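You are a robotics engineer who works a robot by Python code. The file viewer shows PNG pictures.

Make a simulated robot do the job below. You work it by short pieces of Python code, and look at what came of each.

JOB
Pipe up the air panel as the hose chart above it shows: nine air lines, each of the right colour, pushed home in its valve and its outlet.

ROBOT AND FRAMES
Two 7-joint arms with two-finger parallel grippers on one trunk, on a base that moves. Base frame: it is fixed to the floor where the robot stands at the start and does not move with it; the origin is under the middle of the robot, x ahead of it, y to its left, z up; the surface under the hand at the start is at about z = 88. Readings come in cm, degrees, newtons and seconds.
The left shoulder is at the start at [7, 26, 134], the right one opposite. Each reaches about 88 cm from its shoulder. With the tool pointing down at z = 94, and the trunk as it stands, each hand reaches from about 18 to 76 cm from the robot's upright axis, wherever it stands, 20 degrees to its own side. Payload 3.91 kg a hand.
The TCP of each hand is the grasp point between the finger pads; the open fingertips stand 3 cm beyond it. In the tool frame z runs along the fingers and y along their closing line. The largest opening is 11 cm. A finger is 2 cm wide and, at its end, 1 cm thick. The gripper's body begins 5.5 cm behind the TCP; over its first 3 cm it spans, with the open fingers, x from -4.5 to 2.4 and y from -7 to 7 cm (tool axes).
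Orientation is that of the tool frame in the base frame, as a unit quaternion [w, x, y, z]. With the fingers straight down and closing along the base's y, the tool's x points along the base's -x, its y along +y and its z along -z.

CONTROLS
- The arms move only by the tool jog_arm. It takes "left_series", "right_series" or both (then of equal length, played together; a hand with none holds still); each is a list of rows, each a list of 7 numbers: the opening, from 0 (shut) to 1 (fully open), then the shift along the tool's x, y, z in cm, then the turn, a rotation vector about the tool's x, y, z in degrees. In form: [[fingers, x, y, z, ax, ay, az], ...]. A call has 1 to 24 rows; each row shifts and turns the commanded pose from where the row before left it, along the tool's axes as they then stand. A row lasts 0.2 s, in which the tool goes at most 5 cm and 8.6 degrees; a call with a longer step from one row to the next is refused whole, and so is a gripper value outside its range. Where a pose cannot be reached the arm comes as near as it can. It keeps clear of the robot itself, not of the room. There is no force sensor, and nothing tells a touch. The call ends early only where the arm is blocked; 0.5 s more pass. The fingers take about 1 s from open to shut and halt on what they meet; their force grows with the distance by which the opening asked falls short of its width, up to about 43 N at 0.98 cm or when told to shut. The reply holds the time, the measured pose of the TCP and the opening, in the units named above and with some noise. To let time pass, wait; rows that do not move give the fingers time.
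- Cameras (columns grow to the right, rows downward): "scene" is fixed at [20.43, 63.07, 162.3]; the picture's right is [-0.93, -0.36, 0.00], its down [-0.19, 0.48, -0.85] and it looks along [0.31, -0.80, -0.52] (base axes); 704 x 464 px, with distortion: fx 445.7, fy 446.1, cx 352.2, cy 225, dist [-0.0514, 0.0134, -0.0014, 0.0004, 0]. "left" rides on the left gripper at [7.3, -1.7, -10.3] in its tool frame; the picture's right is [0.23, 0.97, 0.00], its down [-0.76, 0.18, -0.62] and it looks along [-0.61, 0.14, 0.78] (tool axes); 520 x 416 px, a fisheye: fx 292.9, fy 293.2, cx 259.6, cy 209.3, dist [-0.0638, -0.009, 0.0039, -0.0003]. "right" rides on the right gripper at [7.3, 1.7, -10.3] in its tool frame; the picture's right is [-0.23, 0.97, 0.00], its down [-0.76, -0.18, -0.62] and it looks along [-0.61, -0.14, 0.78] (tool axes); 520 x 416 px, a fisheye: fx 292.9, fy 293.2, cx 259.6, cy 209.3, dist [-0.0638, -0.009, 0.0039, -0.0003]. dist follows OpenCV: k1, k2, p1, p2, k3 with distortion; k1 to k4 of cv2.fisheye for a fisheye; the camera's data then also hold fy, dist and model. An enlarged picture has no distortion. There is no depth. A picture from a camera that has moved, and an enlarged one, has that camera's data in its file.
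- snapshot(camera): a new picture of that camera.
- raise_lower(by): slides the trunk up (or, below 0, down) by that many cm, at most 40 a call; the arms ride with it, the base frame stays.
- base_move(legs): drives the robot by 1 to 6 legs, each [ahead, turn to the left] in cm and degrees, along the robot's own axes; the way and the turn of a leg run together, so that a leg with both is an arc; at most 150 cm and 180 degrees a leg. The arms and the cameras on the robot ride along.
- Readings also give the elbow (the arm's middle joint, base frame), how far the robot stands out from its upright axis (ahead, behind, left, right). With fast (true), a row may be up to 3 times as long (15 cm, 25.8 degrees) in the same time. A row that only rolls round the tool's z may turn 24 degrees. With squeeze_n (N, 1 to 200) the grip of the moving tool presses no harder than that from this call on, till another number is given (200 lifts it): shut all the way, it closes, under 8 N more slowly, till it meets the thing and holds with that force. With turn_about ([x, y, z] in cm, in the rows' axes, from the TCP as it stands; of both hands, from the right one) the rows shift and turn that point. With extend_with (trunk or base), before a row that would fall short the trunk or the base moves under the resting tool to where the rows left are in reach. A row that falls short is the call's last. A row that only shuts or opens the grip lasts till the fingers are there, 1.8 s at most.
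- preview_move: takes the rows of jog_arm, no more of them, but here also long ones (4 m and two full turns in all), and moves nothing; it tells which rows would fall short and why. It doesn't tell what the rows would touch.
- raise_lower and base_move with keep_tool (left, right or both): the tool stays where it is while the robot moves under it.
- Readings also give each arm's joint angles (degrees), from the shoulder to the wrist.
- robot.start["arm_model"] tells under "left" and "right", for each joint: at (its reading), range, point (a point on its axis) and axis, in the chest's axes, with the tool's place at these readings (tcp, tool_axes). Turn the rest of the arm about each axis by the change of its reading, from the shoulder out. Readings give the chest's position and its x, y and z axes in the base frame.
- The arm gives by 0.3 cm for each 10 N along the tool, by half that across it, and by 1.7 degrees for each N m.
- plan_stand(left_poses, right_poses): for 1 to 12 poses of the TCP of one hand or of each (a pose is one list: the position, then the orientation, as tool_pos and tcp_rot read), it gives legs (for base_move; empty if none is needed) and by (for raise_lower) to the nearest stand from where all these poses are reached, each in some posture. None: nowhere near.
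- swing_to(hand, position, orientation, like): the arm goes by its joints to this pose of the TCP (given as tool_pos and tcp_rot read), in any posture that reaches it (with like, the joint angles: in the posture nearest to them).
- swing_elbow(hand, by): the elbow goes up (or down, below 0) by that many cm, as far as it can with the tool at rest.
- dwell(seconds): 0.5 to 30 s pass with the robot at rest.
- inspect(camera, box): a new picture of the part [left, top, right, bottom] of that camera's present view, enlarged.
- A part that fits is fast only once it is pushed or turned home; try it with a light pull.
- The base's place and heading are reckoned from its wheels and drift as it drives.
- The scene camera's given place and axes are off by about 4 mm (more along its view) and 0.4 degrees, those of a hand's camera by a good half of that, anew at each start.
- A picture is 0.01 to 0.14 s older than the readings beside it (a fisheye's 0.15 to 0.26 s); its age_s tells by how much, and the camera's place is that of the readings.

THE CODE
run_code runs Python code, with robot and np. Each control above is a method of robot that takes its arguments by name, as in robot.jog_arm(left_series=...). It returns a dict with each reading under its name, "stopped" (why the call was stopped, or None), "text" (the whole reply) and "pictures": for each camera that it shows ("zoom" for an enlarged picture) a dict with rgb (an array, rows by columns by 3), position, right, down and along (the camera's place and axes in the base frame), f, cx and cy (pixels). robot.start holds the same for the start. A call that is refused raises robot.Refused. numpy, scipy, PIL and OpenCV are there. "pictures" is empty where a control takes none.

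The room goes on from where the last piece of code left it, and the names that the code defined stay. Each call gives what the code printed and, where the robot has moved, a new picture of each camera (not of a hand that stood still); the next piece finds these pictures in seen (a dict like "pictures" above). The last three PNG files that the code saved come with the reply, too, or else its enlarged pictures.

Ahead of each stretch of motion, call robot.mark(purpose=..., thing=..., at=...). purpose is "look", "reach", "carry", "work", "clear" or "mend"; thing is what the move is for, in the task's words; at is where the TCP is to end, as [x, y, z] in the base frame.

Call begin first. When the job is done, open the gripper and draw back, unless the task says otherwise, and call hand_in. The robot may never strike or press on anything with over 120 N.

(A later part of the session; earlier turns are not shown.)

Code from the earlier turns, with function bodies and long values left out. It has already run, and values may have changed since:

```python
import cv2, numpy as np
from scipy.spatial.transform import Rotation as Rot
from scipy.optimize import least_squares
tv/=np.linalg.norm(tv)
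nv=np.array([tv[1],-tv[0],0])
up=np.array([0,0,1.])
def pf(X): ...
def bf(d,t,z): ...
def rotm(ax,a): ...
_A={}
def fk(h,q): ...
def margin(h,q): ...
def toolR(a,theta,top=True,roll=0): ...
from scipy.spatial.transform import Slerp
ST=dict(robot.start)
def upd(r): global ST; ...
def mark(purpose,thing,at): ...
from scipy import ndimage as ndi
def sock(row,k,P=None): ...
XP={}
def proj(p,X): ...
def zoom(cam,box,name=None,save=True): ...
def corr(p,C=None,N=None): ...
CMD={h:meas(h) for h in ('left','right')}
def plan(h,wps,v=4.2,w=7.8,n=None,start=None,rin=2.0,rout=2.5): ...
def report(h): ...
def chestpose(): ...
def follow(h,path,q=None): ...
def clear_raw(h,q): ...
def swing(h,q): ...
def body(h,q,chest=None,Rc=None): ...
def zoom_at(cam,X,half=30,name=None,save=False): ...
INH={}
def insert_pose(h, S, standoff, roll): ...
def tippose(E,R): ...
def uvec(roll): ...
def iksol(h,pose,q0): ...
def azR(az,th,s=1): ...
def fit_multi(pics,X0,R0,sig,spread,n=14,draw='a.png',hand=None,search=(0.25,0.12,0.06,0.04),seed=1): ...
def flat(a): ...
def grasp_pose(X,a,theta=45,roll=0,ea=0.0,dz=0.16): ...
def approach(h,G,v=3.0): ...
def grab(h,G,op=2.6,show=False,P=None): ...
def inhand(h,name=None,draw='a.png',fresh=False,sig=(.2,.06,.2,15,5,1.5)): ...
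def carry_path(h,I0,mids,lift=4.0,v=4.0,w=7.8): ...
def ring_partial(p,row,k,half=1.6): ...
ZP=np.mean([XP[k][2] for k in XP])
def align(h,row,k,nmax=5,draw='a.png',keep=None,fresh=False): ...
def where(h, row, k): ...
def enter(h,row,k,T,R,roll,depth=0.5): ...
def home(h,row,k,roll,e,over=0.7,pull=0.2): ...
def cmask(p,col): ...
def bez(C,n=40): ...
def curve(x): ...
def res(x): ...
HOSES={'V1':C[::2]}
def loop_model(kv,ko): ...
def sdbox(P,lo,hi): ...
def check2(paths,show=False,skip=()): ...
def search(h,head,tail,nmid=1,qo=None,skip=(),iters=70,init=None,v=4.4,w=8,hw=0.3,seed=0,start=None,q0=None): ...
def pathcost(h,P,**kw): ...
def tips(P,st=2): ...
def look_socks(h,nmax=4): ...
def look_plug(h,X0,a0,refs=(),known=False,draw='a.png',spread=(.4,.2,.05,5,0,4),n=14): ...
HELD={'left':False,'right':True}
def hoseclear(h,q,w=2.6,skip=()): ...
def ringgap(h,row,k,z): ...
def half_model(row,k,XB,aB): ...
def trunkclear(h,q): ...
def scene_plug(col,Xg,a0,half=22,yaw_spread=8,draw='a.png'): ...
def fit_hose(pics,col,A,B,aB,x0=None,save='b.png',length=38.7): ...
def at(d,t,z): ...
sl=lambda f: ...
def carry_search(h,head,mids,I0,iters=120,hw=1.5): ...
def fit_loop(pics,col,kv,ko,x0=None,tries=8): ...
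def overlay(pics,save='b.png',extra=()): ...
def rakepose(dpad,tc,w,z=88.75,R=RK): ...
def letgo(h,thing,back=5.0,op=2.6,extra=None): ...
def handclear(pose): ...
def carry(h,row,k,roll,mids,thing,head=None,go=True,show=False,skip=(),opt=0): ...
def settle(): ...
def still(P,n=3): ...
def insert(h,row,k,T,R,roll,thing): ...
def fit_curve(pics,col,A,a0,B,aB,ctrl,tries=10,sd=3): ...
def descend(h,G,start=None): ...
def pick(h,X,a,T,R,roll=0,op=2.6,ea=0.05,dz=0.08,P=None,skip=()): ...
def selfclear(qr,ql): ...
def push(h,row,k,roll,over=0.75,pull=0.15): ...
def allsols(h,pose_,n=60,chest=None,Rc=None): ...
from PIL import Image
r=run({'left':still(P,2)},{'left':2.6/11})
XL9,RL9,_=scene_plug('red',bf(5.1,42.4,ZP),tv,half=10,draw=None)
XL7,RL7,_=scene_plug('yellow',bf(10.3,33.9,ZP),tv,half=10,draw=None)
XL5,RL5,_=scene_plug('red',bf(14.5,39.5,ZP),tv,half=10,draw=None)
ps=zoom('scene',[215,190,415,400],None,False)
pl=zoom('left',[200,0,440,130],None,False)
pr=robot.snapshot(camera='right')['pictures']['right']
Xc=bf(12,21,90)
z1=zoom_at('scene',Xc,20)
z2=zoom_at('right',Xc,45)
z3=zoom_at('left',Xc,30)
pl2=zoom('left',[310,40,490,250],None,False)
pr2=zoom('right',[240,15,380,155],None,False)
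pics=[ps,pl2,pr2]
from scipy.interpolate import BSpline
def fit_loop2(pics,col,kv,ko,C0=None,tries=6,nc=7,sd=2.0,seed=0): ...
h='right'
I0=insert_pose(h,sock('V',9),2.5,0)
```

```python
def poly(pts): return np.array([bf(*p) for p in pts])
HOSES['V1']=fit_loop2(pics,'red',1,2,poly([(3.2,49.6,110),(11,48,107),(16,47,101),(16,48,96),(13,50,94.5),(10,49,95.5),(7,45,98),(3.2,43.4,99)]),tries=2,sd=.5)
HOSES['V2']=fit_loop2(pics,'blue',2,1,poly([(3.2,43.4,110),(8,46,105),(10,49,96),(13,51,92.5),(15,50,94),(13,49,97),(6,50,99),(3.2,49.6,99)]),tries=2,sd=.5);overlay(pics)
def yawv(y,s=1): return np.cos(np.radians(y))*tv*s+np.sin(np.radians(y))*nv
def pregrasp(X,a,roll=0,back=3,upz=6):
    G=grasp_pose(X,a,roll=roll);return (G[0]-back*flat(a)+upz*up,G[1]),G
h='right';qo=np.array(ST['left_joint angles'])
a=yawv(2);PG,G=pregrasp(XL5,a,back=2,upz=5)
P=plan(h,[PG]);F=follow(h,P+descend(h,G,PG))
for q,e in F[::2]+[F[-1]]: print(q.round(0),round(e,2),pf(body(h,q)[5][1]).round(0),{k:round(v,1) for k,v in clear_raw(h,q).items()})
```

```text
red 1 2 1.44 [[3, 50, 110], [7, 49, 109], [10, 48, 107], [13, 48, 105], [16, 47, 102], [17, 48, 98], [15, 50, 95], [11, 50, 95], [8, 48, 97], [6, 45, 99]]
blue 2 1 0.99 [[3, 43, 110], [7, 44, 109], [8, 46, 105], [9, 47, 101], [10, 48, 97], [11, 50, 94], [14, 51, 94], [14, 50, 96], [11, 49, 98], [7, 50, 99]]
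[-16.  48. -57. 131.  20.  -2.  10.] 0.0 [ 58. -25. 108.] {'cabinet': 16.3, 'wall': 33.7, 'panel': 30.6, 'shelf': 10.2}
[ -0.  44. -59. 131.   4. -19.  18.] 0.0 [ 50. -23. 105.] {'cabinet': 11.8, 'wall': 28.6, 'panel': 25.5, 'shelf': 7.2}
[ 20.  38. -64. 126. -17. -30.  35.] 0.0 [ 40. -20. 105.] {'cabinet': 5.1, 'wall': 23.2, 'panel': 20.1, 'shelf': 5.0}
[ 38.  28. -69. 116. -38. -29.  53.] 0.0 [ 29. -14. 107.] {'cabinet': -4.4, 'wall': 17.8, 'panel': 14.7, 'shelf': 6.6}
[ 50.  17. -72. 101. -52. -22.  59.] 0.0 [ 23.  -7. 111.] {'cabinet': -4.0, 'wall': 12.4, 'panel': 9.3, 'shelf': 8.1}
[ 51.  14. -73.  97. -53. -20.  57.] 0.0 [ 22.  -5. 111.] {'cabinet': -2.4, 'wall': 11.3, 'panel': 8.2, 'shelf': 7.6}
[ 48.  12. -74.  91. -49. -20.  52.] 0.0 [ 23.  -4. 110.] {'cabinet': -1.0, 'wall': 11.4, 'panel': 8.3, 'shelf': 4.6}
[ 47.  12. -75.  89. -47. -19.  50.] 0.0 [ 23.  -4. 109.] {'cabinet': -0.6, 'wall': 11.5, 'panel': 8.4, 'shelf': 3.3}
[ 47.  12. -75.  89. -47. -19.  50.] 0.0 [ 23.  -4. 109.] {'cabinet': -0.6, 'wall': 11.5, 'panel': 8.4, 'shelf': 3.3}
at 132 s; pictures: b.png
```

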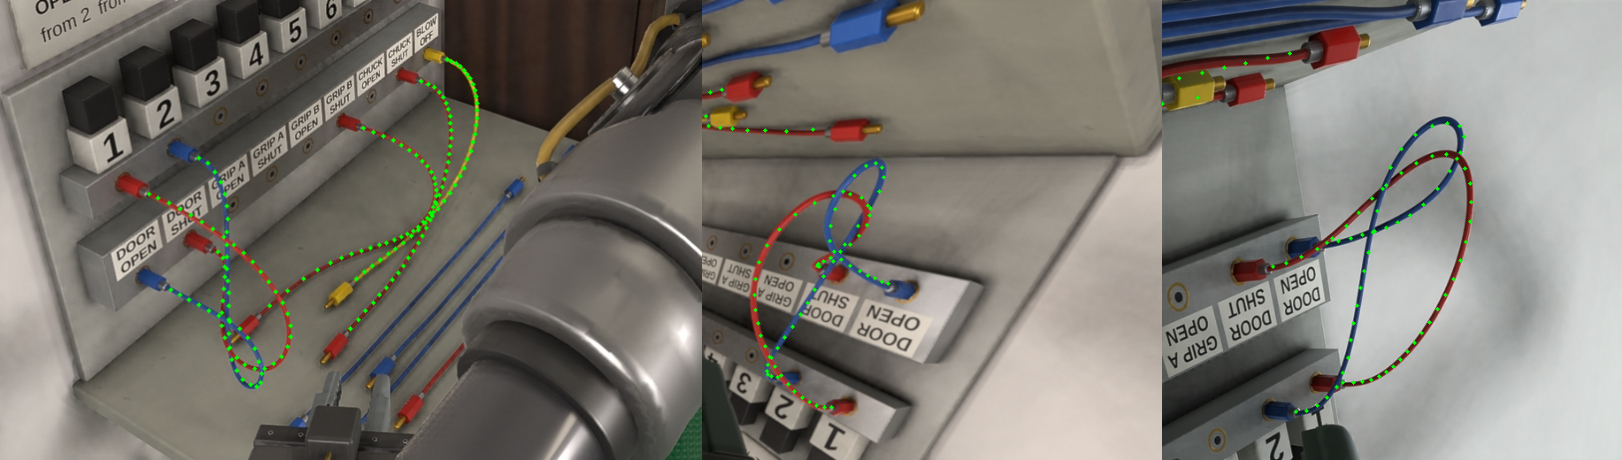

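```python
print(_A['right'][5].T.round(0))
def posture(h,pose_,el,q0,n=25):
    # IK solution whose elbow is nearest to el (panel frame)
    best=None;q=np.array(q0,float);g=np.random.default_rng(0)
    for i in range(n*4):
        qq,e=iksol(h,pose_,(best[1] if best else q)+g.normal(size=7)*(6 if i else 0))
        if e<0.02:
            c=np.linalg.norm(pf(body(h,qq)[5][1])-el)+max(0,9-margin(h,qq))*1.5
            if best is None or c<best[0]:best=(c,qq)
    return best[1]
def chk_swing(h,qb,n=14,qa=None):
    o='left' if h=='right' else 'right';qo=np.array(ST[o+'_joint angles']);qa=np.array(ST[h+'_joint angles']) if qa is None else qa
    chest,Rc=chestpose()
    for s in np.linspace(0,1,n):
        q=qa+(qb-qa)*s;x,R,_,_=fk(h,q);c=clear_raw(h,q)
        print(round(s,2),'tip',pf(Rc@(x+3*R[:,2])+chest).round(0),'el',pf(body(h,q)[5][1]).round(0),{k:round(v,1) for k,v in c.items()},'trunk',round(trunkclear(h,q),1),'arm',round(selfclear(q,qo) if h=='right' else selfclear(qo,q),1),hoseclear(h,q))
a=yawv(3);PG,G=pregrasp(XL5,a,back=2,upz=5)
qp=posture(h,PG,np.array([34,5,103]),[30,1,-40,83,-72,-34,31]);print(qp.round(0),margin(h,qp));chk_swing(h,qp,9)
F=follow(h,descend(h,G,PG),qp);qg=F[-1][0];print('grasp',qg.round(0),pf(body(h,qg)[5][1]).round(0),clear_raw(h,qg),hoseclear(h,qg,skip=('O8',)),margin(h,qg))
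```

```text
[[ -66.  -23. -147.    2.  -84. -115. -172.]
 [ 170.  147.  147.  144.   84.  115.  172.]]
[ 36.   7. -45.  96. -75. -32.  49.] 9.065837450226553
0.0 tip [29. 16. 98.] el [ 59. -25. 108.] {'cabinet': 16.4, 'wall': 34.8, 'panel': 31.7, 'shelf': 10.7} trunk 5.1 arm 33.7 (14.9, 'finger', 'O6@d13')
0.12 tip [28. 21. 96.] el [ 56. -23. 105.] {'cabinet': 15.8, 'wall': 32.0, 'panel': 28.9, 'shelf': 7.8} trunk 6.3 arm 29.5 (12.4, 'finger', 'O6@d13')
0.25 tip [26. 25. 94.] el [ 53. -20. 103.] {'cabinet': 12.9, 'wall': 29.1, 'panel': 26.0, 'shelf': 5.7} trunk 6.4 arm 26.0 (10.7, 'finger', 'O8@d14')
0.38 tip [24. 29. 93.] el [ 49. -17. 101.] {'cabinet': 10.8, 'wall': 26.1, 'panel': 23.0, 'shelf': 3.5} trunk 8.1 arm 23.2 (8.4, 'finger', 'O8@d14')
0.5 tip [22. 32. 92.] el [ 45. -14. 100.] {'cabinet': 8.5, 'wall': 23.1, 'panel': 20.1, 'shelf': 0.5} trunk 10.7 arm 21.1 (6.2, 'finger', 'O8@d14')
0.62 tip [20. 34. 91.] el [ 40. -11. 100.] {'cabinet': 5.8, 'wall': 20.2, 'panel': 17.1, 'shelf': 0.3} trunk 12.9 arm 19.6 (4.1, 'finger', 'O8@d14')
0.75 tip [18. 36. 92.] el [ 36.  -8. 101.] {'cabinet': 2.7, 'wall': 17.5, 'panel': 14.4, 'shelf': 2.2} trunk 12.9 arm 18.7 (2.6, 'finger', 'O8@d14')
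0.88 tip [17. 37. 92.] el [ 32.  -4. 102.] {'cabinet': 0.9, 'wall': 14.5, 'panel': 11.4, 'shelf': 4.9} trunk 11.6 arm 18.3 (2.7, 'finger', 'O8@d14')
1.0 tip [15. 38. 94.] el [ 28.  -1. 105.] {'cabinet': 2.2, 'wall': 10.9, 'panel': 7.8, 'shelf': 8.3} trunk 11.5 arm 18.2 (4.3, 'finger', 'O8@d14')
grasp [ 32.   4. -47.  87. -66. -33.  36.] [ 30.   1. 103.] {'cabinet': 4.07705322300654, 'wall': 11.456329271625517, 'panel': 8.356329271625519, 'shelf': 3.304609663564753} (3.3, 'cam', 'O6@d13') 18.392725772864992
at 132 s; pictures: none, as the robot has not moved
```

```python
import time
t0=time.time()
chest0,Rc0=chestpose();print(pf(chest0),Rc0.round(2))
poses={'L5':grasp_pose(XL5,yawv(2)),'L9':grasp_pose(XL9,yawv(5),roll=-3),'L7':grasp_pose(XL7,yawv(15)),'V9':insert_pose(h,sock('V',9),2.5,0),'V8':insert_pose(h,sock('V',8),2.5,10),'V7':insert_pose(h,sock('V',7),2.5,10)}
_cp=chestpose
for dd,dt,dz in ((0,0,0),(0,0,5),(0,0,10),(0,5,0),(0,5,6),(4,0,0),(4,4,4)):
    ch=chest0-nv*dd+tv*dt+up*dz
    chestpose=lambda ch=ch:(ch,Rc0)
    out=[]
    for k,p in poses.items():
        s=allsols(h,p,n=80);out.append((k,)+((float(s[0][0]),s[0][1],s[0][2],s[0][4]) if s else ()))
    print((dd,dt,dz),out)
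chestpose=_cp
print(time.time()-t0)
```

```text
[ 58.29  27.43 134.12] [[ 0.98  0.21  0.  ]
 [-0.21  0.98  0.  ]
 [-0.    0.    1.  ]]
(0, 0, 0) [('L5', 6.4, 6.4, 13, [31, 2, 102]), ('L9', 2.7, 13.5, 11, [29, 10, 105]), ('L7', 5.5, 6.5, 11, [34, 1, 100]), ('V9', 3.0, 5.3, 6, [37, -2, 99]), ('V8', 1.8, 9.6, 4, [37, 13, 101]), ('V7', 4.0, 4.2, 8, [34, -2, 100])]
(0, 0, 5) [('L5', 6.1, 6.1, 23, [32, 2, 107]), ('L9', 2.7, 15.3, 8, [31, 12, 109]), ('L7', 7.7, 7.7, 21, [36, 1, 104]), ('V9', 5.3, 5.3, 12, [41, -5, 103]), ('V8', 5.9, 9.3, 12, [41, -2, 103]), ('V7', 5.9, 12.6, 14, [41, 3, 103])]
(0, 0, 10) [('L5', 6.8, 6.8, 25, [32, 2, 111]), ('L9', 2.7, 12.8, 13, [28, 10, 116]), ('L7', 6.9, 9.6, 23, [38, 2, 109]), ('V9', 5.3, 5.3, 16, [42, -9, 109]), ('V8', 7.3, 9.6, 17, [44, 1, 107]), ('V7', 9.0, 9.1, 18, [42, -5, 108])]
(0, 5, 0) [('L5', 5.7, 6.5, 11, [31, 3, 102]), ('L9', 2.7, 17.6, 8, [30, 14, 104]), ('L7', 5.4, 5.8, 11, [34, 0, 101]), ('V9', 3.5, 3.5, 7, [18, 14, 149]), ('V8', 2.7, 4.3, 5, [36, -4, 101]), ('V7', 3.8, 9.4, 8, [36, 3, 100])]
(0, 5, 6) [('L5', 6.6, 6.6, 23, [32, 2, 108]), ('L9', 2.7, 18.0, 11, [32, 14, 109]), ('L7', 8.0, 10.4, 16, [37, 3, 105]), ('V9', 5.3, 5.3, 13, [41, 2, 104]), ('V8', 6.4, 9.6, 13, [41, 5, 104]), ('V7', 6.4, 13.6, 13, [41, 4, 104])]
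(4, 0, 0) [('L5', 5.9, 5.9, 18, [31, 2, 105]), ('L9', 2.7, 16.1, 6, [31, 12, 107]), ('L7', 6.9, 7.2, 14, [35, 1, 102]), ('V9', 4.8, 5.3, 10, [38, 0, 100]), ('V8', 5.3, 9.6, 11, [39, 6, 100]), ('V7', 5.9, 7.5, 12, [37, 0, 101])]
(4, 4, 4) [('L5', 8.6, 9.2, 17, [34, 4, 107]), ('L9', 2.7, 19.5, 7, [33, 16, 110]), ('L7', 8.7, 8.7, 18, [36, 2, 105]), ('V9', 5.3, 5.3, 16, [41, 2, 103]), ('V8', 3.3, 9.6, 12, [41, 12, 104]), ('V7', 9.0, 9.3, 18, [39, 0, 104])]
10.093702793121338
at 132 s; pictures: none, as the robot has not moved
```

```python
PR={'L2':grasp_pose(XP['L2'],tv),'L4':grasp_pose(XP['L4'],tv),'L3':grasp_pose(XP['L3'],tv),'L1':grasp_pose(XP['L1'],tv),'V6':insert_pose('right',sock('V',6),2.5,10),'O5':insert_pose('right',sock('O',5),2.5,0),'O4':insert_pose('right',sock('O',4),2.5,10),'O3':insert_pose('right',sock('O',3),2.5,20)}
PLf={'R2':grasp_pose(XP['R2'],-tv),'R4':grasp_pose(XP['R4'],-tv),'R3':grasp_pose(XP['R3'],-tv),'R1':grasp_pose(XP['R1'],-tv),'O7':insert_pose('left',sock('O',7),2.5,-40),'V5':insert_pose('left',sock('V',5),2.5,-20),'V4':insert_pose('left',sock('V',4),2.5,-20),'V3':insert_pose('left',sock('V',3),2.5,-20)}
for dz in (0,4,7,10):
    ch=chest0+up*dz;chestpose=lambda ch=ch:(ch,Rc0)
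    for hh,PP in (('right',PR),('left',PLf)):
        out=[]
        for k,p in PP.items():
            s=allsols(hh,p,n=80);out.append((k,)+((float(s[0][0]),s[0][2],s[0][3][3]) if s else ()))
        print(dz,hh,out)
chestpose=_cp
```

```text
0 right [('L2', 9.4, 19, 90), ('L4', 9.5, 19, 77), ('L3', 5.7, 11, 95), ('L1', 7.4, 17, 101), ('V6', 5.3, 11, 129), ('O5', 6.1, 12, 110), ('O4', 7.3, 20, 105), ('O3', 9.5, 20, 99)]
0 left [('R2', 12.8, 26, 91), ('R4', 12.6, 25, 85), ('R3', 4.6, 9, 70), ('R1', 7.1, 14, 82), ('O7', 10.6, 28, 100), ('V5', 7.5, 15, 120), ('V4', 8.1, 16, 128), ('V3', 5.5, 11, 133)]
4 right [('L2', 9.0, 21, 80), ('L4', 9.6, 19, 72), ('L3', 7.6, 18, 89), ('L1', 8.0, 25, 95), ('V6', 4.3, 9, 127), ('O5', 5.2, 10, 104), ('O4', 5.8, 12, 99), ('O3', 7.5, 23, 96)]
4 left [('R2', 12.1, 25, 85), ('R4', 12.2, 24, 79), ('R3', 4.2, 8, 62), ('R1', 6.9, 14, 75), ('O7', 10.6, 28, 95), ('V5', 10.1, 20, 119), ('V4', 9.6, 19, 125), ('V3', 7.0, 14, 130)]
7 right [('L2', 9.5, 19, 77), ('L4', 9.2, 18, 68), ('L3', 7.8, 24, 84), ('L1', 7.9, 28, 90), ('V6', 7.4, 19, 125), ('O5', 4.3, 9, 100), ('O4', 6.8, 21, 96), ('O3', 7.3, 22, 92)]
7 left [('R2', 12.3, 25, 81), ('R4', 11.7, 23, 73), ('R3', 3.5, 7, 56), ('R1', 6.7, 13, 70), ('O7', 10.6, 27, 90), ('V5', 10.6, 25, 117), ('V4', 10.6, 22, 122), ('V3', 8.4, 17, 127)]
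10 right [('L2', 9.5, 19, 71), ('L4', 8.4, 17, 60), ('L3', 7.9, 27, 78), ('L1', 7.8, 27, 84), ('V6', 8.0, 23, 121), ('O5', 5.8, 12, 96), ('O4', 7.1, 26, 93), ('O3', 7.7, 17, 89)]
10 left [('R2', 11.7, 23, 75), ('R4', 10.9, 22, 66), ('R3', 2.4, 5, 47), ('R1', 6.1, 12, 64), ('O7', 10.6, 26, 86), ('V5', 10.6, 29, 113), ('V4', 10.6, 25, 119), ('V3', 7.5, 20, 124)]
at 132 s; pictures: none, as the robot has not moved
```

```python
DZ=6.0
ch=chest0+up*DZ;chestpose=lambda ch=ch:(ch,Rc0)
st=(CMD['right'][0]+DZ*up,CMD['right'][1]);q0=np.array(ST['right_joint angles'])
a=yawv(3);PG,G=pregrasp(XL5,a,back=2,upz=5)
def showpath2(h,P,q0,st=2,skip=()):
    F=follow(h,P,q0)
    for i in sorted(set(list(range(0,len(P),st))+[len(P)-1])):
        q,e=F[i];c=clear_raw(h,q);print(i,'tip',pf(P[i][0]+3*P[i][1][:,2]).round(0),q.round(0),'el',pf(body(h,q)[5][1]).round(0),'cab %.1f pan %.1f sh %.1f tr %.1f m %.0f e %.2f'%(c['cabinet'],c['panel'],c['shelf'],trunkclear(h,q),margin(h,q),e),hoseclear(h,q,skip=skip))
    return F[-1][0]
t0=time.time()
for seed in (0,1):
    W=search(h,[],[PG],nmid=1,qo=qo,iters=90,start=st,q0=q0,seed=seed,hw=1)
    P=plan(h,W,start=st);qe=showpath2(h,P,q0)
qp=posture(h,PG,np.array([35,6,108]),[30,1,-40,83,-72,-34,31]);print(qp.round(0),margin(h,qp));chk_swing(h,qp,9)
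chestpose=_cp;print(time.time()-t0)
```

```text
search 6.6 [[2.0, 25.0, -4.0, -2.0, -4.0, -22.0]]
0 tip [ 29.  18. 104.] [-18.  46. -57. 130.  22.  -1.   8.] el [ 59. -24. 113.] cab 17.5 pan 31.4 sh 14.3 tr 5.4 m 14 e 0.00 (16.4, 'finger', 'O6@d13')
2 tip [ 27.  25. 102.] [-15.  32. -60. 127.  20. -12.  -0.] el [ 59. -17. 107.] cab 22.1 pan 30.2 sh 12.9 tr 2.3 m 17 e 0.00 (15.0, 'finger', 'O6@d13')
4 tip [ 26.  33. 100.] [-12.  18. -62. 120.  22. -21.  -9.] el [ 58.  -8. 104.] cab 23.4 pan 28.8 sh 11.4 tr 2.7 m 24 e 0.00 (14.2, 'finger', 'O8@d14')
6 tip [24. 40. 97.] [ -9.   6. -64. 109.  23. -27. -16.] el [ 56.   0. 102.] cab 23.8 pan 26.8 sh 9.5 tr 3.5 m 29 e 0.00 (10.3, 'finger', 'V1@d17')
8 tip [21. 46. 95.] [ -0.  -1. -63. 100.  15. -38. -12.] el [ 50.   5. 102.] cab 21.1 pan 22.4 sh 6.3 tr 4.0 m 22 e 0.00 (4.3, 'finger', 'V1@d17')
10 tip [18. 44. 94.] [ 10.   2. -52.  99. -22. -46.  10.] el [ 43.   2. 103.] cab 13.5 pan 17.1 sh 5.9 tr 4.7 m 25 e 0.00 (4.7, 'finger', 'V1@d16')
12 tip [16. 40. 94.] [ 22.   4. -43.  93. -58. -40.  29.] el [ 35.   1. 106.] cab 6.8 pan 12.0 sh 7.6 tr 6.7 m 26 e 0.00 (4.6, 'finger', 'O8@d14')
14 tip [15. 38. 94.] [ 29.   5. -42.  87. -69. -34.  32.] el [ 31.   0. 108.] cab 4.3 pan 8.6 sh 8.3 tr 8.6 m 15 e 0.00 (4.3, 'finger', 'O8@d14')
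search 6.0 [[-7.0, 6.0, -4.0, -39.0, -10.0, -7.0]]
0 tip [ 28.  17. 103.] [-17.  47. -57. 131.  21.  -2.   8.] el [ 58. -25. 113.] cab 16.6 pan 30.8 sh 13.8 tr 5.8 m 13 e 0.00 (15.9, 'finger', 'O6@d12')
2 tip [ 24.  21. 101.] [ -9.  39. -58. 130.  16. -21.  -2.] el [ 55. -20. 109.] cab 16.7 pan 26.7 sh 10.6 tr 3.1 m 14 e 0.00 (11.3, 'finger', 'O6@d13')
4 tip [20. 25. 98.] [ -1.  29. -59. 125.  14. -40. -12.] el [ 51. -15. 106.] cab 15.7 pan 22.5 sh 8.6 tr 3.3 m 19 e 0.00 (8.5, 'finger', 'O6@d13')
6 tip [16. 30. 96.] [  9.  19. -60. 117.   7. -56. -16.] el [ 44.  -8. 104.] cab 10.7 pan 17.6 sh 8.5 tr 5.5 m 27 e 0.00 (6.3, 'finger', 'O8@d14')
8 tip [14. 34. 94.] [ 18.  11. -48. 105. -42. -56.  16.] el [ 38.  -3. 105.] cab 6.2 pan 13.1 sh 9.0 tr 9.1 m 34 e 0.00 (4.3, 'finger', 'O8@d14')
10 tip [14. 37. 94.] [ 25.   6. -41.  94. -65. -42.  30.] el [ 34.  -1. 107.] cab 5.1 pan 10.6 sh 8.7 tr 8.0 m 19 e 0.00 (4.3, 'finger', 'O8@d14')
12 tip [15. 38. 94.] [ 28.   4. -39.  87. -70. -35.  31.] el [ 32.   1. 108.] cab 5.0 pan 8.6 sh 8.3 tr 8.0 m 14 e 0.00 (4.3, 'finger', 'O8@d14')
[ 25.   0. -32.  85. -75. -40.  28.] 9.023624929160704
0.0 tip [ 29.  16. 104.] el [ 59. -25. 114.] {'cabinet': 16.4, 'wall': 34.8, 'panel': 31.7, 'shelf': 14.7} trunk 5.1 arm 33.7 (17.1, 'finger', 'O6@d12')
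0.12 tip [ 27.  20. 101.] el [ 57. -22. 111.] {'cabinet': 15.8, 'wall': 31.9, 'panel': 28.8, 'shelf': 11.0} trunk 6.8 arm 30.4 (13.4, 'finger', 'O6@d13')
0.25 tip [25. 24. 98.] el [ 54. -19. 108.] {'cabinet': 13.2, 'wall': 28.7, 'panel': 25.6, 'shelf': 7.4} trunk 7.5 arm 28.0 (10.8, 'finger', 'O6@d13')
0.38 tip [23. 27. 95.] el [ 51. -16. 106.] {'cabinet': 11.0, 'wall': 25.3, 'panel': 22.2, 'shelf': 4.1} trunk 9.6 arm 26.5 (8.2, 'finger', 'O8@d14')
0.5 tip [20. 30. 93.] el [ 48. -12. 105.] {'cabinet': 10.1, 'wall': 22.1, 'panel': 19.0, 'shelf': 2.0} trunk 11.6 arm 25.4 (5.2, 'finger', 'O8@d14')
0.62 tip [18. 32. 92.] el [ 44.  -9. 104.] {'cabinet': 8.5, 'wall': 19.1, 'panel': 16.0, 'shelf': 2.3} trunk 12.0 arm 24.6 (3.0, 'finger', 'O8@d14')
0.75 tip [16. 34. 92.] el [ 40.  -5. 104.] {'cabinet': 7.7, 'wall': 16.4, 'panel': 13.3, 'shelf': 3.6} trunk 10.4 arm 23.7 (2.3, 'finger', 'O8@d14')
0.88 tip [15. 36. 92.] el [ 37.  -1. 105.] {'cabinet': 6.6, 'wall': 14.3, 'panel': 11.2, 'shelf': 5.6} trunk 7.6 arm 22.6 (2.9, 'finger', 'O8@d14')
1.0 tip [15. 38. 94.] el [ 33.   3. 107.] {'cabinet': 7.5, 'wall': 11.7, 'panel': 8.6, 'shelf': 8.3} trunk 6.0 arm 21.1 (4.3, 'finger', 'O8@d14')
24.201916217803955
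at 132 s; pictures: none, as the robot has not moved
```

```python
chestpose=lambda ch=ch:(ch,Rc0)
PG,G=pregrasp(XL5,a,back=2.5,upz=6.5)
qp=posture(h,PG,np.array([35,6,108]),qp);print(qp.round(0),margin(h,qp));chk_swing(h,qp,7)
qg=showpath2(h,descend(h,G,PG),qp,3,skip=('O8',))
I0=insert_pose(h,sock('V',9),2.5,0);E0=G[0]+3*G[1][:,2]
SL=Slerp([0,1],Rot.from_matrix([G[1],I0[1]]));slf=lambda f:SL(f).as_matrix()
Wc=[tippose(E0+3.5*up-1.0*a-0.6*nv,slf(0.03)),tippose(bf(18,27,104),slf(.4)),tippose(bf(15,8,111),slf(.85)),I0]
HELD[h]=True
qi=showpath2(h,plan(h,Wc,start=G)+[insert_pose(h,sock('V',9),-1.8,0)],qg,2,skip=('O8',))
HELD[h]=False
chestpose=_cp
```

```text
[ 28.   3. -36.  89. -75. -37.  34.] 9.190765113476814
0.0 tip [ 29.  16. 104.] el [ 59. -25. 114.] {'cabinet': 16.4, 'wall': 34.8, 'panel': 31.7, 'shelf': 14.7} trunk 5.1 arm 33.7 (17.1, 'finger', 'O6@d12')
0.17 tip [ 27.  22. 100.] el [ 56. -22. 110.] {'cabinet': 15.2, 'wall': 31.0, 'panel': 27.9, 'shelf': 10.2} trunk 6.7 arm 29.1 (12.8, 'finger', 'O6@d13')
0.33 tip [24. 26. 97.] el [ 52. -17. 107.] {'cabinet': 11.5, 'wall': 26.8, 'panel': 23.7, 'shelf': 5.9} trunk 8.3 arm 26.0 (10.4, 'finger', 'O8@d14')
0.5 tip [21. 30. 95.] el [ 47. -13. 105.] {'cabinet': 9.7, 'wall': 22.6, 'panel': 19.5, 'shelf': 3.0} trunk 11.3 arm 24.2 (6.7, 'finger', 'O8@d14')
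0.67 tip [18. 33. 93.] el [ 42.  -9. 105.] {'cabinet': 7.2, 'wall': 18.7, 'panel': 15.6, 'shelf': 3.7} trunk 12.1 arm 22.9 (4.3, 'finger', 'O8@d14')
0.83 tip [16. 35. 94.] el [ 37.  -4. 106.] {'cabinet': 4.9, 'wall': 15.3, 'panel': 12.2, 'shelf': 6.1} trunk 9.8 arm 21.8 (4.1, 'finger', 'O8@d14')
1.0 tip [15. 37. 95.] el [ 32.   1. 108.] {'cabinet': 5.2, 'wall': 11.5, 'panel': 8.4, 'shelf': 9.8} trunk 7.8 arm 20.6 (5.0, 'cam', 'O6@d12')
0 tip [15. 37. 94.] [ 27.   3. -37.  87. -73. -37.  32.] el [ 32.   1. 108.] cab 5.6 pan 8.5 sh 8.9 tr 7.5 m 11 e 0.00 (4.8, 'cam', 'O6@d12')
3 tip [14. 39. 89.] [ 25.   1. -39.  77. -62. -35.  18.] el [ 33.   3. 107.] cab 7.5 pan 9.4 sh 3.8 tr 5.9 m 22 e 0.00 (3.5, 'cam', 'O6@d13')
4 tip [14. 40. 89.] [ 25.   1. -40.  76. -61. -34.  17.] el [ 33.   3. 107.] cab 7.7 pan 9.4 sh 3.3 tr 5.8 m 23 e 0.00 (3.3, 'cam', 'O6@d13')
0 tip [15. 39. 90.] [ 24.   1. -39.  80. -63. -37.  21.] el [ 34.   2. 107.] cab 7.4 pan 9.9 sh 4.8 tr 6.0 m 21 e 0.00 (4.1, 'cam', 'O6@d13')
2 tip [16. 35. 96.] [ 19.   6. -34. 103. -72. -47.  44.] el [ 37.  -1. 105.] cab 6.8 pan 12.8 sh 10.7 tr 7.3 m 12 e 0.00 (8.0, 'finger', 'O9@d10')
4 tip [ 17.  29. 101.] [ 20.  11. -34. 122. -84. -55.  76.] el [ 36.  -4. 106.] cab 4.4 pan 15.9 sh 12.4 tr 10.1 m 0 e 0.00 (10.6, 'hand', 'O6@d10')
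6 tip [ 17.  23. 105.] [ 46.  26. -65. 137. -84. -61. 127.] el [ 25. -13. 116.] cab -7.7 pan 17.8 sh 19.9 tr 9.6 m 0 e 0.00 (9.7, 'finger', 'O6@d10')
8 tip [ 16.  16. 108.] [ 102.   13. -141.  144.  -35.  -72.  164.] el [ 15.  -6. 145.] cab -2.8 pan 18.5 sh 22.9 tr 8.5 m 0 e 0.02 (10.7, 'plug', 'O6')
10 tip [ 14.   8. 110.] [ 109.   20. -147.  144.  -35.  -69.  172.] el [ 17. -10. 149.] cab -7.5 pan 16.1 sh 24.4 tr 11.9 m 0 e 1.05 (13.8, 'finger', 'O9@d7')
12 tip [  8.   2. 110.] [ 112.   29. -147.  137.  -37.  -61.  172.] el [ 19. -16. 150.] cab -7.7 pan 11.4 sh 24.8 tr 17.1 m 0 e 0.35 (10.9, 'plug', 'O9')
14 tip [  5.  -0. 110.] [ 112.   31. -147.  132.  -37.  -56.  172.] el [ 20. -17. 150.] cab -7.7 pan 8.4 sh 24.6 tr 20.2 m 0 e 0.02 (10.2, 'plug', 'O9')
15 tip [  1.  -0. 110.] [ 112.   32. -144.  124.  -34.  -49.  164.] el [ 20. -17. 150.] cab -7.7 pan 4.1 sh 24.6 tr 24.1 m 3 e 0.00 (10.2, 'plug', 'O9')
at 132 s; pictures: none, as the robot has not moved
```

```python
chestpose=lambda ch=ch:(ch,Rc0)
def fkw(h,q):
    chest,Rc=chestpose();x,R,_,_=fk(h,q);R=Rc@R;U,_,Vt=np.linalg.svd(R);return Rc@x+chest,U@Vt
def jointway(h,qa,qb,fr=(0.25,0.5,0.75)): return [fkw(h,qa+(qb-qa)*f) for f in fr]
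Hd=tippose(E0+3.5*up-1.0*a-0.6*nv,slf(0.03));qh=follow(h,plan(h,[Hd],start=G),qg)[-1][0]
qI=posture(h,I0,np.array([42,3,104]),[19,0,0,130,0,-100,0]);print(qI.round(0))
Wc=[Hd]+jointway(h,qh,qI)+[I0]
HELD[h]=True
qi=showpath2(h,plan(h,Wc,start=G)+[insert_pose(h,sock('V',9),-1.8,0)],qg,2,skip=('O8',))
print([ (round(float(np.degrees(np.arcsin((R@INH[h][1][:,0])[2])))),round(float(np.degrees(np.arctan2((R@INH[h][1][:,0])@tv,(R@INH[h][1][:,0])@nv))))) for p,R in Wc])
HELD[h]=False
chestpose=_cp
```

```text
[ 10.  -3.   4. 132.   1. -97.  -7.]
0 tip [15. 39. 90.] [ 24.   1. -39.  80. -63. -37.  21.] el [ 34.   2. 107.] cab 7.4 pan 9.8 sh 4.8 tr 6.0 m 21 e 0.00 (4.1, 'cam', 'O6@d13')
2 tip [10. 36. 96.] [ 23.   4. -35.  93. -60. -44.  28.] el [ 34.   1. 106.] cab 6.2 pan 7.5 sh 9.6 tr 7.0 m 24 e 0.00 (4.5, 'cam', 'O6@d12')
4 tip [  4.  33. 100.] [ 23.   5. -32.  99. -49. -52.  27.] el [ 34.  -1. 106.] cab 5.4 pan 4.3 sh 12.1 tr 7.8 m 28 e 0.00 (4.3, 'cam', 'O6@d10')
6 tip [  0.  27. 104.] [ 22.   8. -29. 106. -41. -60.  28.] el [ 35.  -3. 106.] cab 4.2 pan 2.4 sh 12.2 tr 9.2 m 31 e 0.00 (4.7, 'plug', 'O6')
8 tip [ -2.  19. 107.] [ 21.  10. -23. 113. -40. -70.  35.] el [ 35.  -4. 106.] cab 3.6 pan 2.2 sh 12.4 tr 10.3 m 31 e 0.00 (7.0, 'plug', 'O6')
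10 tip [ -1.  11. 109.] [ 18.  -6.   7. 119. -67. -82.  39.] el [ 37.   5. 105.] cab 7.0 pan 3.9 sh 12.3 tr 3.1 m 17 e 0.00 (10.9, 'finger', 'O6@d3')
12 tip [  3.   3. 110.] [ 16. -23.  26. 128. -42. -92.   1.] el [ 39.  15. 107.] cab 7.5 pan 6.8 sh 14.7 tr -1.4 m 0 e 0.00 (10.0, 'finger', 'O9@d3')
14 tip [  5.  -0. 110.] [ 16. -23.  29. 132. -31. -97.  -6.] el [ 39.  15. 107.] cab 5.3 pan 8.4 sh 14.7 tr -1.4 m 0 e 0.00 (10.2, 'plug', 'O9')
15 tip [  1.  -0. 110.] [ 20. -17.  25. 123. -36. -95.   6.] el [ 37.  11. 107.] cab 5.1 pan 4.1 sh 13.2 tr 0.4 m 6 e 0.00 (10.2, 'plug', 'O9')
[(0, 84), (5, 63), (8, 39), (6, 17), (0, 0)]
at 132 s; pictures: none, as the robot has not moved
```

```python
chestpose=lambda ch=ch:(ch,Rc0)
def msearch(h,head,mids,tail,start=None,q0=None,iters=120,hw=1.0,seed=0,skip=(),qo=None):
    a=head[-1] if head else (start or CMD[h]);b=tail[0];n=len(mids);fr=np.arange(1,n+1)/(n+1);SL=Slerp([0,1],Rot.from_matrix([a[1],b[1]]));init=[]
    for f,m in zip(fr,mids):
        init+=list((m[0]-(a[0]+(b[0]-a[0])*f))@np.c_[-nv,tv,up])+list(np.degrees(Rot.from_matrix(m[1]@SL(f).as_matrix().T).as_rotvec()))
    o='left' if h=='right' else 'right'
    return search(h,head,tail,nmid=n,init=init,iters=iters,hw=hw,qo=np.array(ST[o+'_joint angles']) if qo is None else qo,start=start,q0=q0,seed=seed,skip=skip)
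HELD[h]=True
M=[tippose(bf(9,31,100),toolR(yawv(40),42,False,0)),tippose(bf(8,14,108),toolR(yawv(72),42,False,0))]
showpath2(h,plan(h,[Hd]+M+[I0],start=G),qg,2,skip=('O8',))
t0=time.time()
Wc=msearch(h,[Hd],M,[I0],start=G,q0=qg,iters=120,skip=('O8',))
qi=showpath2(h,plan(h,Wc,start=G)+[insert_pose(h,sock('V',9),-1.8,0)],qg,2,skip=('O8',))
HELD[h]=False
chestpose=_cp;print(time.time()-t0)
```

```text
0 tip [15. 39. 90.] [ 24.   1. -39.  80. -63. -37.  21.] el [ 34.   2. 107.] cab 7.4 pan 9.8 sh 4.8 tr 6.0 m 21 e 0.00 (4.1, 'cam', 'O6@d13')
2 tip [13. 36. 95.] [ 21.   4. -34.  95. -64. -45.  35.] el [ 36.   0. 106.] cab 7.0 pan 9.9 sh 9.1 tr 6.7 m 20 e 0.00 (6.0, 'stalk', 'O6@d12')
4 tip [11. 32. 98.] [ 18.   5. -30. 105. -61. -54.  45.] el [ 37.  -1. 105.] cab 7.4 pan 9.6 sh 12.2 tr 7.2 m 23 e 0.00 (6.5, 'hand', 'O6@d8')
6 tip [  9.  27. 102.] [ 17.   7. -26. 115. -65. -63.  59.] el [ 38.  -2. 105.] cab 7.0 pan 10.0 sh 12.5 tr 8.3 m 19 e 0.00 (6.5, 'plug', 'O6')
8 tip [  8.  20. 105.] [ 30.  20. -37. 126. -84. -67. 108.] el [ 31. -10. 110.] cab -2.4 pan 11.0 sh 15.0 tr 15.3 m 0 e 0.00 (5.8, 'finger', 'O6@d7')
10 tip [  7.  12. 108.] [ 70.  33. -87. 133. -84. -64. 165.] el [ 20. -17. 129.] cab -7.7 pan 11.1 sh 21.9 tr 15.3 m 0 e 0.00 (9.8, 'finger', 'O6@d7')
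12 tip [  6.   4. 110.] [ 79.  41. -93. 133. -82. -59. 172.] el [ 22. -22. 134.] cab -7.7 pan 9.4 sh 23.8 tr 18.3 m 0 e 0.05 (10.0, 'finger', 'O9@d4')
14 tip [  5.  -0. 110.] [ 80.  46. -92. 132. -81. -57. 171.] el [ 24. -24. 135.] cab -7.7 pan 8.4 sh 24.6 tr 20.2 m 1 e 0.00 (10.2, 'plug', 'O9')
search 8.0 [[4.0, 2.0, 3.0, -7.0, -7.0, 6.0], [3.0, 3.0, -6.0, 3.0, -17.0, -12.0]]
0 tip [15. 39. 90.] [ 24.   1. -39.  81. -63. -37.  22.] el [ 34.   2. 107.] cab 7.4 pan 9.9 sh 4.9 tr 6.0 m 21 e 0.00 (4.1, 'cam', 'O6@d13')
2 tip [15. 34. 96.] [ 20.   7. -35. 104. -70. -48.  40.] el [ 36.  -2. 105.] cab 6.1 pan 12.3 sh 10.9 tr 8.0 m 14 e 0.00 (7.6, 'finger', 'O9@d10')
4 tip [ 15.  28. 100.] [ 14.  12. -30. 120. -68. -57.  49.] el [ 40.  -5. 105.] cab 7.2 pan 14.3 sh 13.3 tr 10.0 m 16 e 0.00 (7.8, 'plug', 'O6')
6 tip [ 13.  24. 100.] [ -0.  10. -23. 125. -41. -61.  25.] el [ 49.  -4. 103.] cab 11.8 pan 15.2 sh 12.7 tr 7.7 m 19 e 0.00 (4.9, 'finger', 'O6@d10')
8 tip [ 12.  20. 100.] [-11.   3. -18. 124. -13. -56.  -0.] el [ 56.   0. 102.] cab 15.0 pan 15.4 sh 10.7 tr 4.1 m 20 e 0.00 (1.8, 'finger', 'O6@d10')
10 tip [  9.  13. 101.] [-11.  -2. -13. 126.  -1. -58.  -5.] el [ 56.   3. 102.] cab 14.7 pan 14.4 sh 12.2 tr 3.4 m 18 e 0.00 (3.7, 'finger', 'O6@d9')
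12 tip [  7.   6. 105.] [ -3.  -8.   0. 131.  -6. -77.  -4.] el [ 50.   6. 103.] cab 10.5 pan 11.5 sh 18.1 tr 2.6 m 13 e 0.06 (7.5, 'finger', 'O9@d5')
14 tip [  5.   1. 109.] [  8.  -8.   8. 132.  -5. -94.  -7.] el [ 43.   6. 103.] cab 6.1 pan 8.9 sh 14.5 tr 2.4 m 12 e 0.00 (9.6, 'finger', 'O9@d4')
16 tip [  1.  -0. 110.] [ 15.  -5.   8. 124.  -6. -94.  -3.] el [ 39.   4. 105.] cab 5.3 pan 4.1 sh 12.5 tr 3.3 m 18 e 0.00 (10.2, 'plug', 'O9')
19.139324188232422
at 132 s; pictures: none, as the robot has not moved
```

```python
DZ=8.0;ch=chest0+up*DZ;chestpose=lambda ch=ch:(ch,Rc0)
qp=posture(h,PG,np.array([35,6,109]),qp);print(qp.round(0),margin(h,qp));chk_swing(h,qp,7)
qg=showpath2(h,descend(h,G,PG),qp,3,skip=('O8',))
HELD[h]=True
Wc2=msearch(h,[Hd],Wc[1:3],[I0],start=G,q0=qg,iters=100,skip=('O8',),hw=2)
qi=showpath2(h,plan(h,Wc2,start=G)+[insert_pose(h,sock('V',9),-1.8,0)],qg,2,skip=('O8',))
HELD[h]=False
chestpose=_cp
print(robot.start.keys());print(ST.keys())
```

```text
[ 24.   1. -31.  85. -75. -40.  26.] 8.967473087710133
0.0 tip [ 29.  16. 106.] el [ 59. -25. 116.] {'cabinet': 16.4, 'wall': 34.8, 'panel': 31.7, 'shelf': 15.9} trunk 5.1 arm 33.7 (18.1, 'finger', 'O6@d12')
0.17 tip [ 26.  21. 102.] el [ 56. -21. 112.] {'cabinet': 15.2, 'wall': 30.8, 'panel': 27.7, 'shelf': 10.9} trunk 6.9 arm 29.6 (13.1, 'finger', 'O6@d13')
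0.33 tip [23. 26. 98.] el [ 52. -17. 109.] {'cabinet': 11.5, 'wall': 26.4, 'panel': 23.3, 'shelf': 6.4} trunk 8.9 arm 27.2 (10.2, 'finger', 'O6@d13')
0.5 tip [20. 29. 95.] el [ 48. -12. 107.] {'cabinet': 10.0, 'wall': 22.1, 'panel': 19.0, 'shelf': 3.7} trunk 11.7 arm 25.9 (6.4, 'finger', 'O8@d14')
0.67 tip [17. 32. 94.] el [ 43.  -8. 106.] {'cabinet': 8.2, 'wall': 18.1, 'panel': 15.0, 'shelf': 4.3} trunk 11.7 arm 24.9 (4.1, 'finger', 'O8@d14')
0.83 tip [16. 35. 94.] el [ 38.  -3. 107.] {'cabinet': 7.0, 'wall': 14.9, 'panel': 11.8, 'shelf': 6.5} trunk 8.6 arm 23.6 (4.2, 'finger', 'O8@d14')
1.0 tip [15. 37. 95.] el [ 34.   2. 109.] {'cabinet': 7.5, 'wall': 11.9, 'panel': 8.8, 'shelf': 9.8} trunk 5.9 arm 21.7 (5.0, 'cam', 'O6@d12')
0 tip [15. 37. 94.] [ 24.   0. -31.  83. -73. -40.  24.] el [ 34.   3. 109.] cab 7.9 pan 9.0 sh 8.9 tr 5.6 m 11 e 0.00 (4.8, 'cam', 'O6@d12')
3 tip [14. 39. 89.] [ 22.  -2. -34.  73. -61. -37.  10.] el [ 35.   4. 108.] cab 9.6 pan 9.4 sh 3.8 tr 4.3 m 21 e 0.00 (3.5, 'cam', 'O6@d13')
4 tip [14. 40. 89.] [ 22.  -2. -35.  71. -60. -36.   9.] el [ 35.   4. 108.] cab 9.7 pan 9.4 sh 3.3 tr 4.3 m 21 e 0.00 (3.3, 'cam', 'O6@d13')
search 7.9 [[6.0, -0.0, 3.0, -12.0, -8.0, 7.0], [3.0, 3.0, -6.0, -3.0, -4.0, -9.0]]
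0 tip [15. 39. 90.] [ 21.  -1. -34.  76. -63. -39.  13.] el [ 35.   4. 108.] cab 9.6 pan 9.9 sh 4.9 tr 4.4 m 21 e 0.00 (4.1, 'cam', 'O6@d13')
2 tip [16. 34. 96.] [ 15.   4. -30. 101. -69. -50.  30.] el [ 39.   0. 106.] cab 9.2 pan 12.8 sh 10.7 tr 6.4 m 15 e 0.00 (7.4, 'finger', 'O9@d10')
4 tip [ 16.  27. 100.] [ 10.   9. -27. 119. -72. -61.  44.] el [ 42.  -3. 106.] cab 9.7 pan 15.5 sh 14.6 tr 8.5 m 12 e 0.00 (8.3, 'plug', 'O6')
6 tip [ 15.  22. 100.] [  1.   9. -22. 124. -52. -68.  30.] el [ 48.  -4. 105.] cab 11.6 pan 15.9 sh 14.6 tr 7.8 m 20 e 0.00 (4.8, 'finger', 'O6@d11')
8 tip [ 12.  19. 100.] [ -6.   7. -24. 124.  -9. -68.   0.] el [ 53.  -2. 104.] cab 14.7 pan 15.1 sh 13.4 tr 5.0 m 20 e 0.00 (2.2, 'plug', 'O6')
10 tip [ 10.  13. 101.] [ -5.   6. -24. 125.  13. -70.  -9.] el [ 52.  -1. 104.] cab 14.7 pan 13.5 sh 14.8 tr 5.0 m 19 e 0.00 (4.0, 'finger', 'O6@d10')
12 tip [  7.   6. 105.] [ -0.   5. -14. 128.  15. -81.  -8.] el [ 49.  -1. 104.] cab 10.7 pan 10.9 sh 19.4 tr 6.3 m 16 e 0.00 (7.5, 'finger', 'O9@d5')
14 tip [  5.   1. 109.] [  6.   4.  -7. 130.  17. -91. -10.] el [ 44.  -1. 105.] cab 6.1 pan 8.8 sh 16.5 tr 7.9 m 14 e 0.00 (9.6, 'plug', 'O9')
16 tip [  1.  -0. 110.] [ 13.   2.  -4. 122.  18. -90. -13.] el [ 40.  -0. 106.] cab 5.3 pan 4.1 sh 14.5 tr 6.5 m 22 e 0.00 (10.2, 'plug', 'O9')
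dict_keys(['stopped', 'text', 'time', 'left_tool_pos', 'left_tcp_rot', 'left_width', 'left_joint angles', 'left_elbow', 'right_tool_pos', 'right_tcp_rot', 'right_width', 'right_joint angles', 'right_elbow', 'trunk travel left (down, up)', 'robot x, y, heading', 'stands out', 'chest position', 'chest axes', 'pictures', 'arm_model'])
dict_keys(['stopped', 'text', 'time', 'left_tool_pos', 'left_tcp_rot', 'left_width', 'left_joint angles', 'left_elbow', 'right_tool_pos', 'right_tcp_rot', 'right_width', 'right_joint angles', 'right_elbow', 'trunk travel left (down, up)', 'robot x, y, heading', 'stands out', 'chest position', 'chest axes', 'pictures', 'arm_model', "right joints allow a turn about the tool's z of", 'stopped in row 6 (right hand)', "left joints allow a turn about the tool's z of"])
at 132 s; pictures: none, as the robot has not moved
```

```python
print(ST['trunk travel left (down, up)'])
assert ST['trunk travel left (down, up)'][1]>9
mark('reach','free plug of the red air line from CHUCK SHUT',PG[0])
c0=chestpose()[0].copy()
r=upd(robot.raise_lower(by=8.0));dzm=chestpose()[0]-c0;print(r['stopped'],dzm)
for hh in CMD: CMD[hh]=(CMD[hh][0]+8.0*up,CMD[hh][1]);report(hh)
qp,e=iksol(h,PG,qp);print(e)
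if not r['stopped'] and abs(dzm[2]-8)<0.5:
    r=swing(h,qp);print(r['text'][:200])
    X,Rp,T,R=look_plug(h,XL5,RL5[:,0],refs=('L3','L1','L4'),known=True)
```

```text
[-85.0, 9.0]
Traceback (most recent call last):
  File "code123", line 2, in <module>
    assert ST['trunk travel left (down, up)'][1]>9
           ^^^^^^^^^^^^^^^^^^^^^^^^^^^^^^^^^^^^^^^
AssertionError
at 132 s; pictures: none, as the robot has not moved
```

```python
mark('reach','free plug of the red air line from CHUCK SHUT',PG[0])
c0=chestpose()[0].copy()
r=upd(robot.raise_lower(by=8.0));dzm=chestpose()[0]-c0;print(r['stopped'],dzm)
for hh in CMD: CMD[hh]=(CMD[hh][0]+8.0*up,CMD[hh][1]);report(hh)
qp,e=iksol(h,PG,qp);print(e)
if not r['stopped'] and abs(dzm[2]-8)<0.5:
    r=swing(h,qp);print(r['text'][:200])
    time.sleep(0.4)
    X,Rp,T,R=look_plug(h,XL5,RL5[:,0],refs=('L3','L1','L4'),known=True)
```

```text
None [ 0.05 -0.01  7.69]
left t 133.1 tip [ 27.16  51.99 110.94] err d,t,z [ 0.16 -0.01 -0.05] rot [ 0.08  0.12 -0.18] w 2.67 q [36.4, 86.1, -104.2, 132.6, 21.4, 17.1, 37.4] elbow [ 48.  91. 137.] chest z 141.81
right t 133.1 tip [ 29.    16.18 106.01] err d,t,z [-0.01  0.17  0.  ] rot [-0.16 -0.08  0.1 ] w 2.63 q [-18.9, 48.6, -57.0, 131.4, 22.3, 1.4, 9.9] elbow [ 59. -25. 116.] chest z 141.81
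9.407504217022418e-06
right t 135.9 tip [14.6  37.16 95.17] err d,t,z [ 0.02  0.13 -0.1 ] rot [-0.03 -0.12  0.15] w 2.63 q [24.4, 0.9, -31.9, 85.4, -74.6, -39.0, 27.2] elbow [ 33.   2. 109.] chest z 141.96
time: 135.9
left_tool_pos: [43.52, 19.74, 111.69]
left_tcp_rot: [0.491, 0.472, 0.632, -0.37]
left_width: 2.67
left_joint angles: [36.2, 85.9, -104.3, 132.4, 21.5, 17.1, 37.3]
left_elbow: [31.83, 59.37
refs 2 4 nu [-0.01 -0.06  0.08 -0.02  0.01  0.01] worst 1.3 | plug [14.45 39.53 88.61] yaw(from +t toward the panel) -2.9 pitch -0.5 roll 0.5 79 66 | tool-cmd [ 0.01  0.08 -0.13]
at 136 s; pictures: scene, right, left, a.png
```

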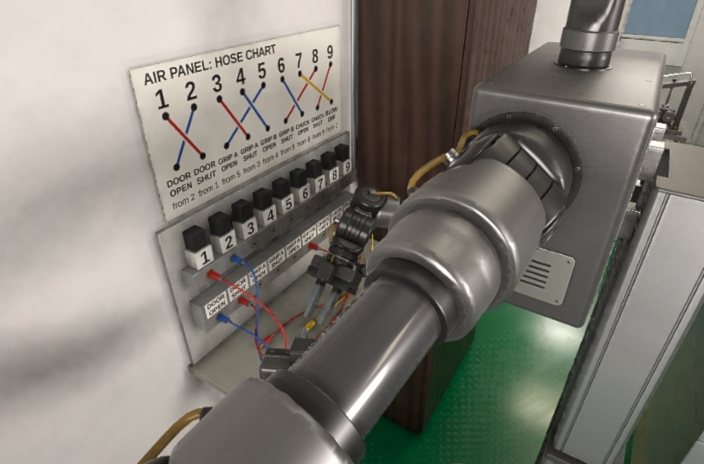

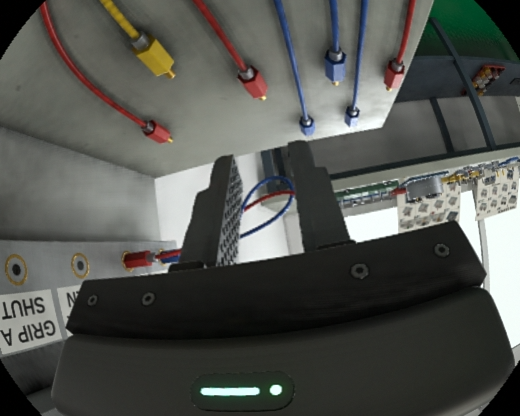

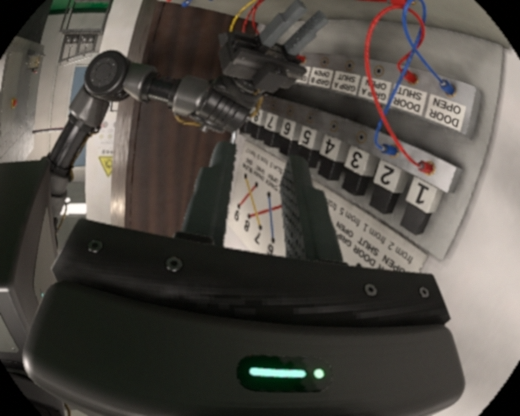

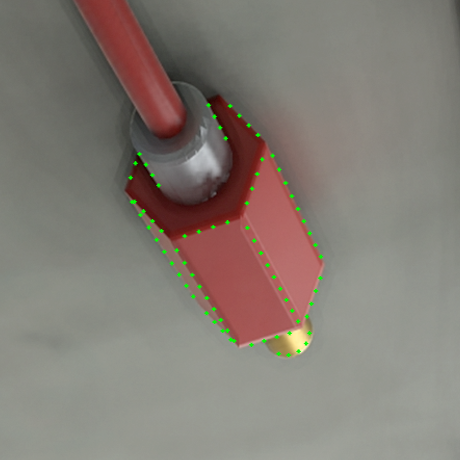

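```python
ok=pick(h,X,yawv(-1),T,R,skip=('O8',));print(ok)
if ok:
    T0,R0=CMD[h];E0=T0+3*R0[:,2];I0=insert_pose(h,sock('V',9),2.5,0)
    SL=Slerp([0,1],Rot.from_matrix([R0,I0[1]]));slf=lambda f:SL(f).as_matrix()
    Hd=tippose(E0+3.5*up-1.0*flat(R0[:,2])-0.6*nv,slf(0.03))
    Wc3=msearch(h,[Hd],Wc2[1:3],[I0],iters=100,skip=('O8',),hw=2.5)
    Pc=plan(h,Wc3);showpath2(h,Pc+[insert_pose(h,sock('V',9),-1.8,0)],None,2,skip=('O8',))
    print(check2({h:Pc+[insert_pose(h,sock('V',9),-1.8,0)]},skip=('O8',)))
```

```text
right 5 rows {'cab': 7.4, 'panel': 8.4, 'shelf': 3.4, 'trunk': 5.0, 'margin': 11.0, 'err': 0.0} hose (2.7, 'cam', 'O6@d13') row 5 end q [ 25.  -2. -36.  68. -63. -34.   8.] elbow [ 33.   4. 109.]
arm to arm 21.8 | every row is in reach
right t 138.0 tip [14.42 39.51 88.68] err d,t,z [-0.02  0.04 -0.12] rot [-0.15  0.2   0.06] w 1.33 q [26.5, -0.5, -39.6, 68.9, -61.7, -31.7, 11.1] elbow [ 33.   3. 109.] chest z 142.0
in hand: centre from fingertip (along,side,up) [ 0.04  0.02 -0.03] rot(roll,pitch,yaw) [0.39 0.18 1.27] 40 39
True
search 8.1 [[5.0, 1.0, 3.0, -11.0, -6.0, -1.0], [5.0, 3.0, -6.0, -0.0, -13.0, -12.0]]
0 tip [15. 39. 90.] [ 26.   0. -39.  74. -64. -34.  15.] el [ 33.   3. 109.] cab 7.6 pan 8.9 sh 4.9 tr 5.9 m 20 e 0.00 (3.3, 'cam', 'O6@d13')
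2 tip [15. 34. 95.] [ 19.   6. -35.  98. -67. -47.  32.] el [ 37.  -1. 107.] cab 6.8 pan 11.8 sh 10.3 tr 7.3 m 17 e 0.00 (6.8, 'finger', 'O9@d10')
4 tip [15. 29. 99.] [ 14.  10. -32. 114. -67. -59.  45.] el [ 40.  -4. 106.] cab 7.8 pan 14.2 sh 13.9 tr 9.3 m 17 e 0.00 (8.1, 'plug', 'O6')
6 tip [ 15.  24. 100.] [  4.  12. -29. 123. -45. -66.  30.] el [ 46.  -5. 105.] cab 11.7 pan 15.8 sh 14.3 tr 8.1 m 21 e 0.00 (6.1, 'finger', 'O6@d11')
8 tip [ 14.  21. 100.] [ -8.  10. -30. 125.  -3. -62.  -2.] el [ 54.  -4. 104.] cab 16.0 pan 16.8 sh 12.6 tr 4.0 m 19 e 0.00 (3.4, 'finger', 'O6@d11')
10 tip [ 12.  16. 100.] [-12.   7. -26. 125.  11. -57.  -8.] el [ 57.  -2. 105.] cab 16.4 pan 16.6 sh 12.2 tr 3.0 m 19 e 0.00 (2.6, 'plug', 'O6')
12 tip [  9.   9. 104.] [ -7.   6. -19. 129.  15. -68.  -5.] el [ 53.  -2. 104.] cab 12.3 pan 14.0 sh 16.3 tr 5.1 m 15 e 0.00 (8.3, 'finger', 'O9@d8')
14 tip [  6.   3. 108.] [  2.  -1.  -3. 131.   9. -85.  -8.] el [ 47.   2. 104.] cab 7.7 pan 10.4 sh 18.5 tr 5.1 m 13 e 0.00 (8.5, 'finger', 'O9@d5')
16 tip [  5.  -0. 110.] [  7.   1.  -1. 130.   9. -93.  -7.] el [ 44.   1. 105.] cab 5.3 pan 8.6 sh 16.1 tr 6.2 m 14 e 0.00 (10.2, 'plug', 'O9')
17 tip [  1.  -0. 110.] [ 13.  -0.  -0. 123.  10. -90.  -8.] el [ 40.   1. 106.] cab 5.3 pan 4.3 sh 14.5 tr 5.4 m 21 e 0.00 (10.2, 'plug', 'O9')
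right 18 rows {'cab': 5.3, 'panel': 4.3, 'shelf': 4.9, 'trunk': 3.0, 'margin': 12.9, 'err': 0.0} hose (2.6, 'plug', 'O6') row 11 end q [ 13.  -0.  -0. 123.  10. -90.  -8.] elbow [ 40.   1. 106.]
arm to arm 21.8 | every row is in reach
True
at 138 s; pictures: scene, right, a.png
```

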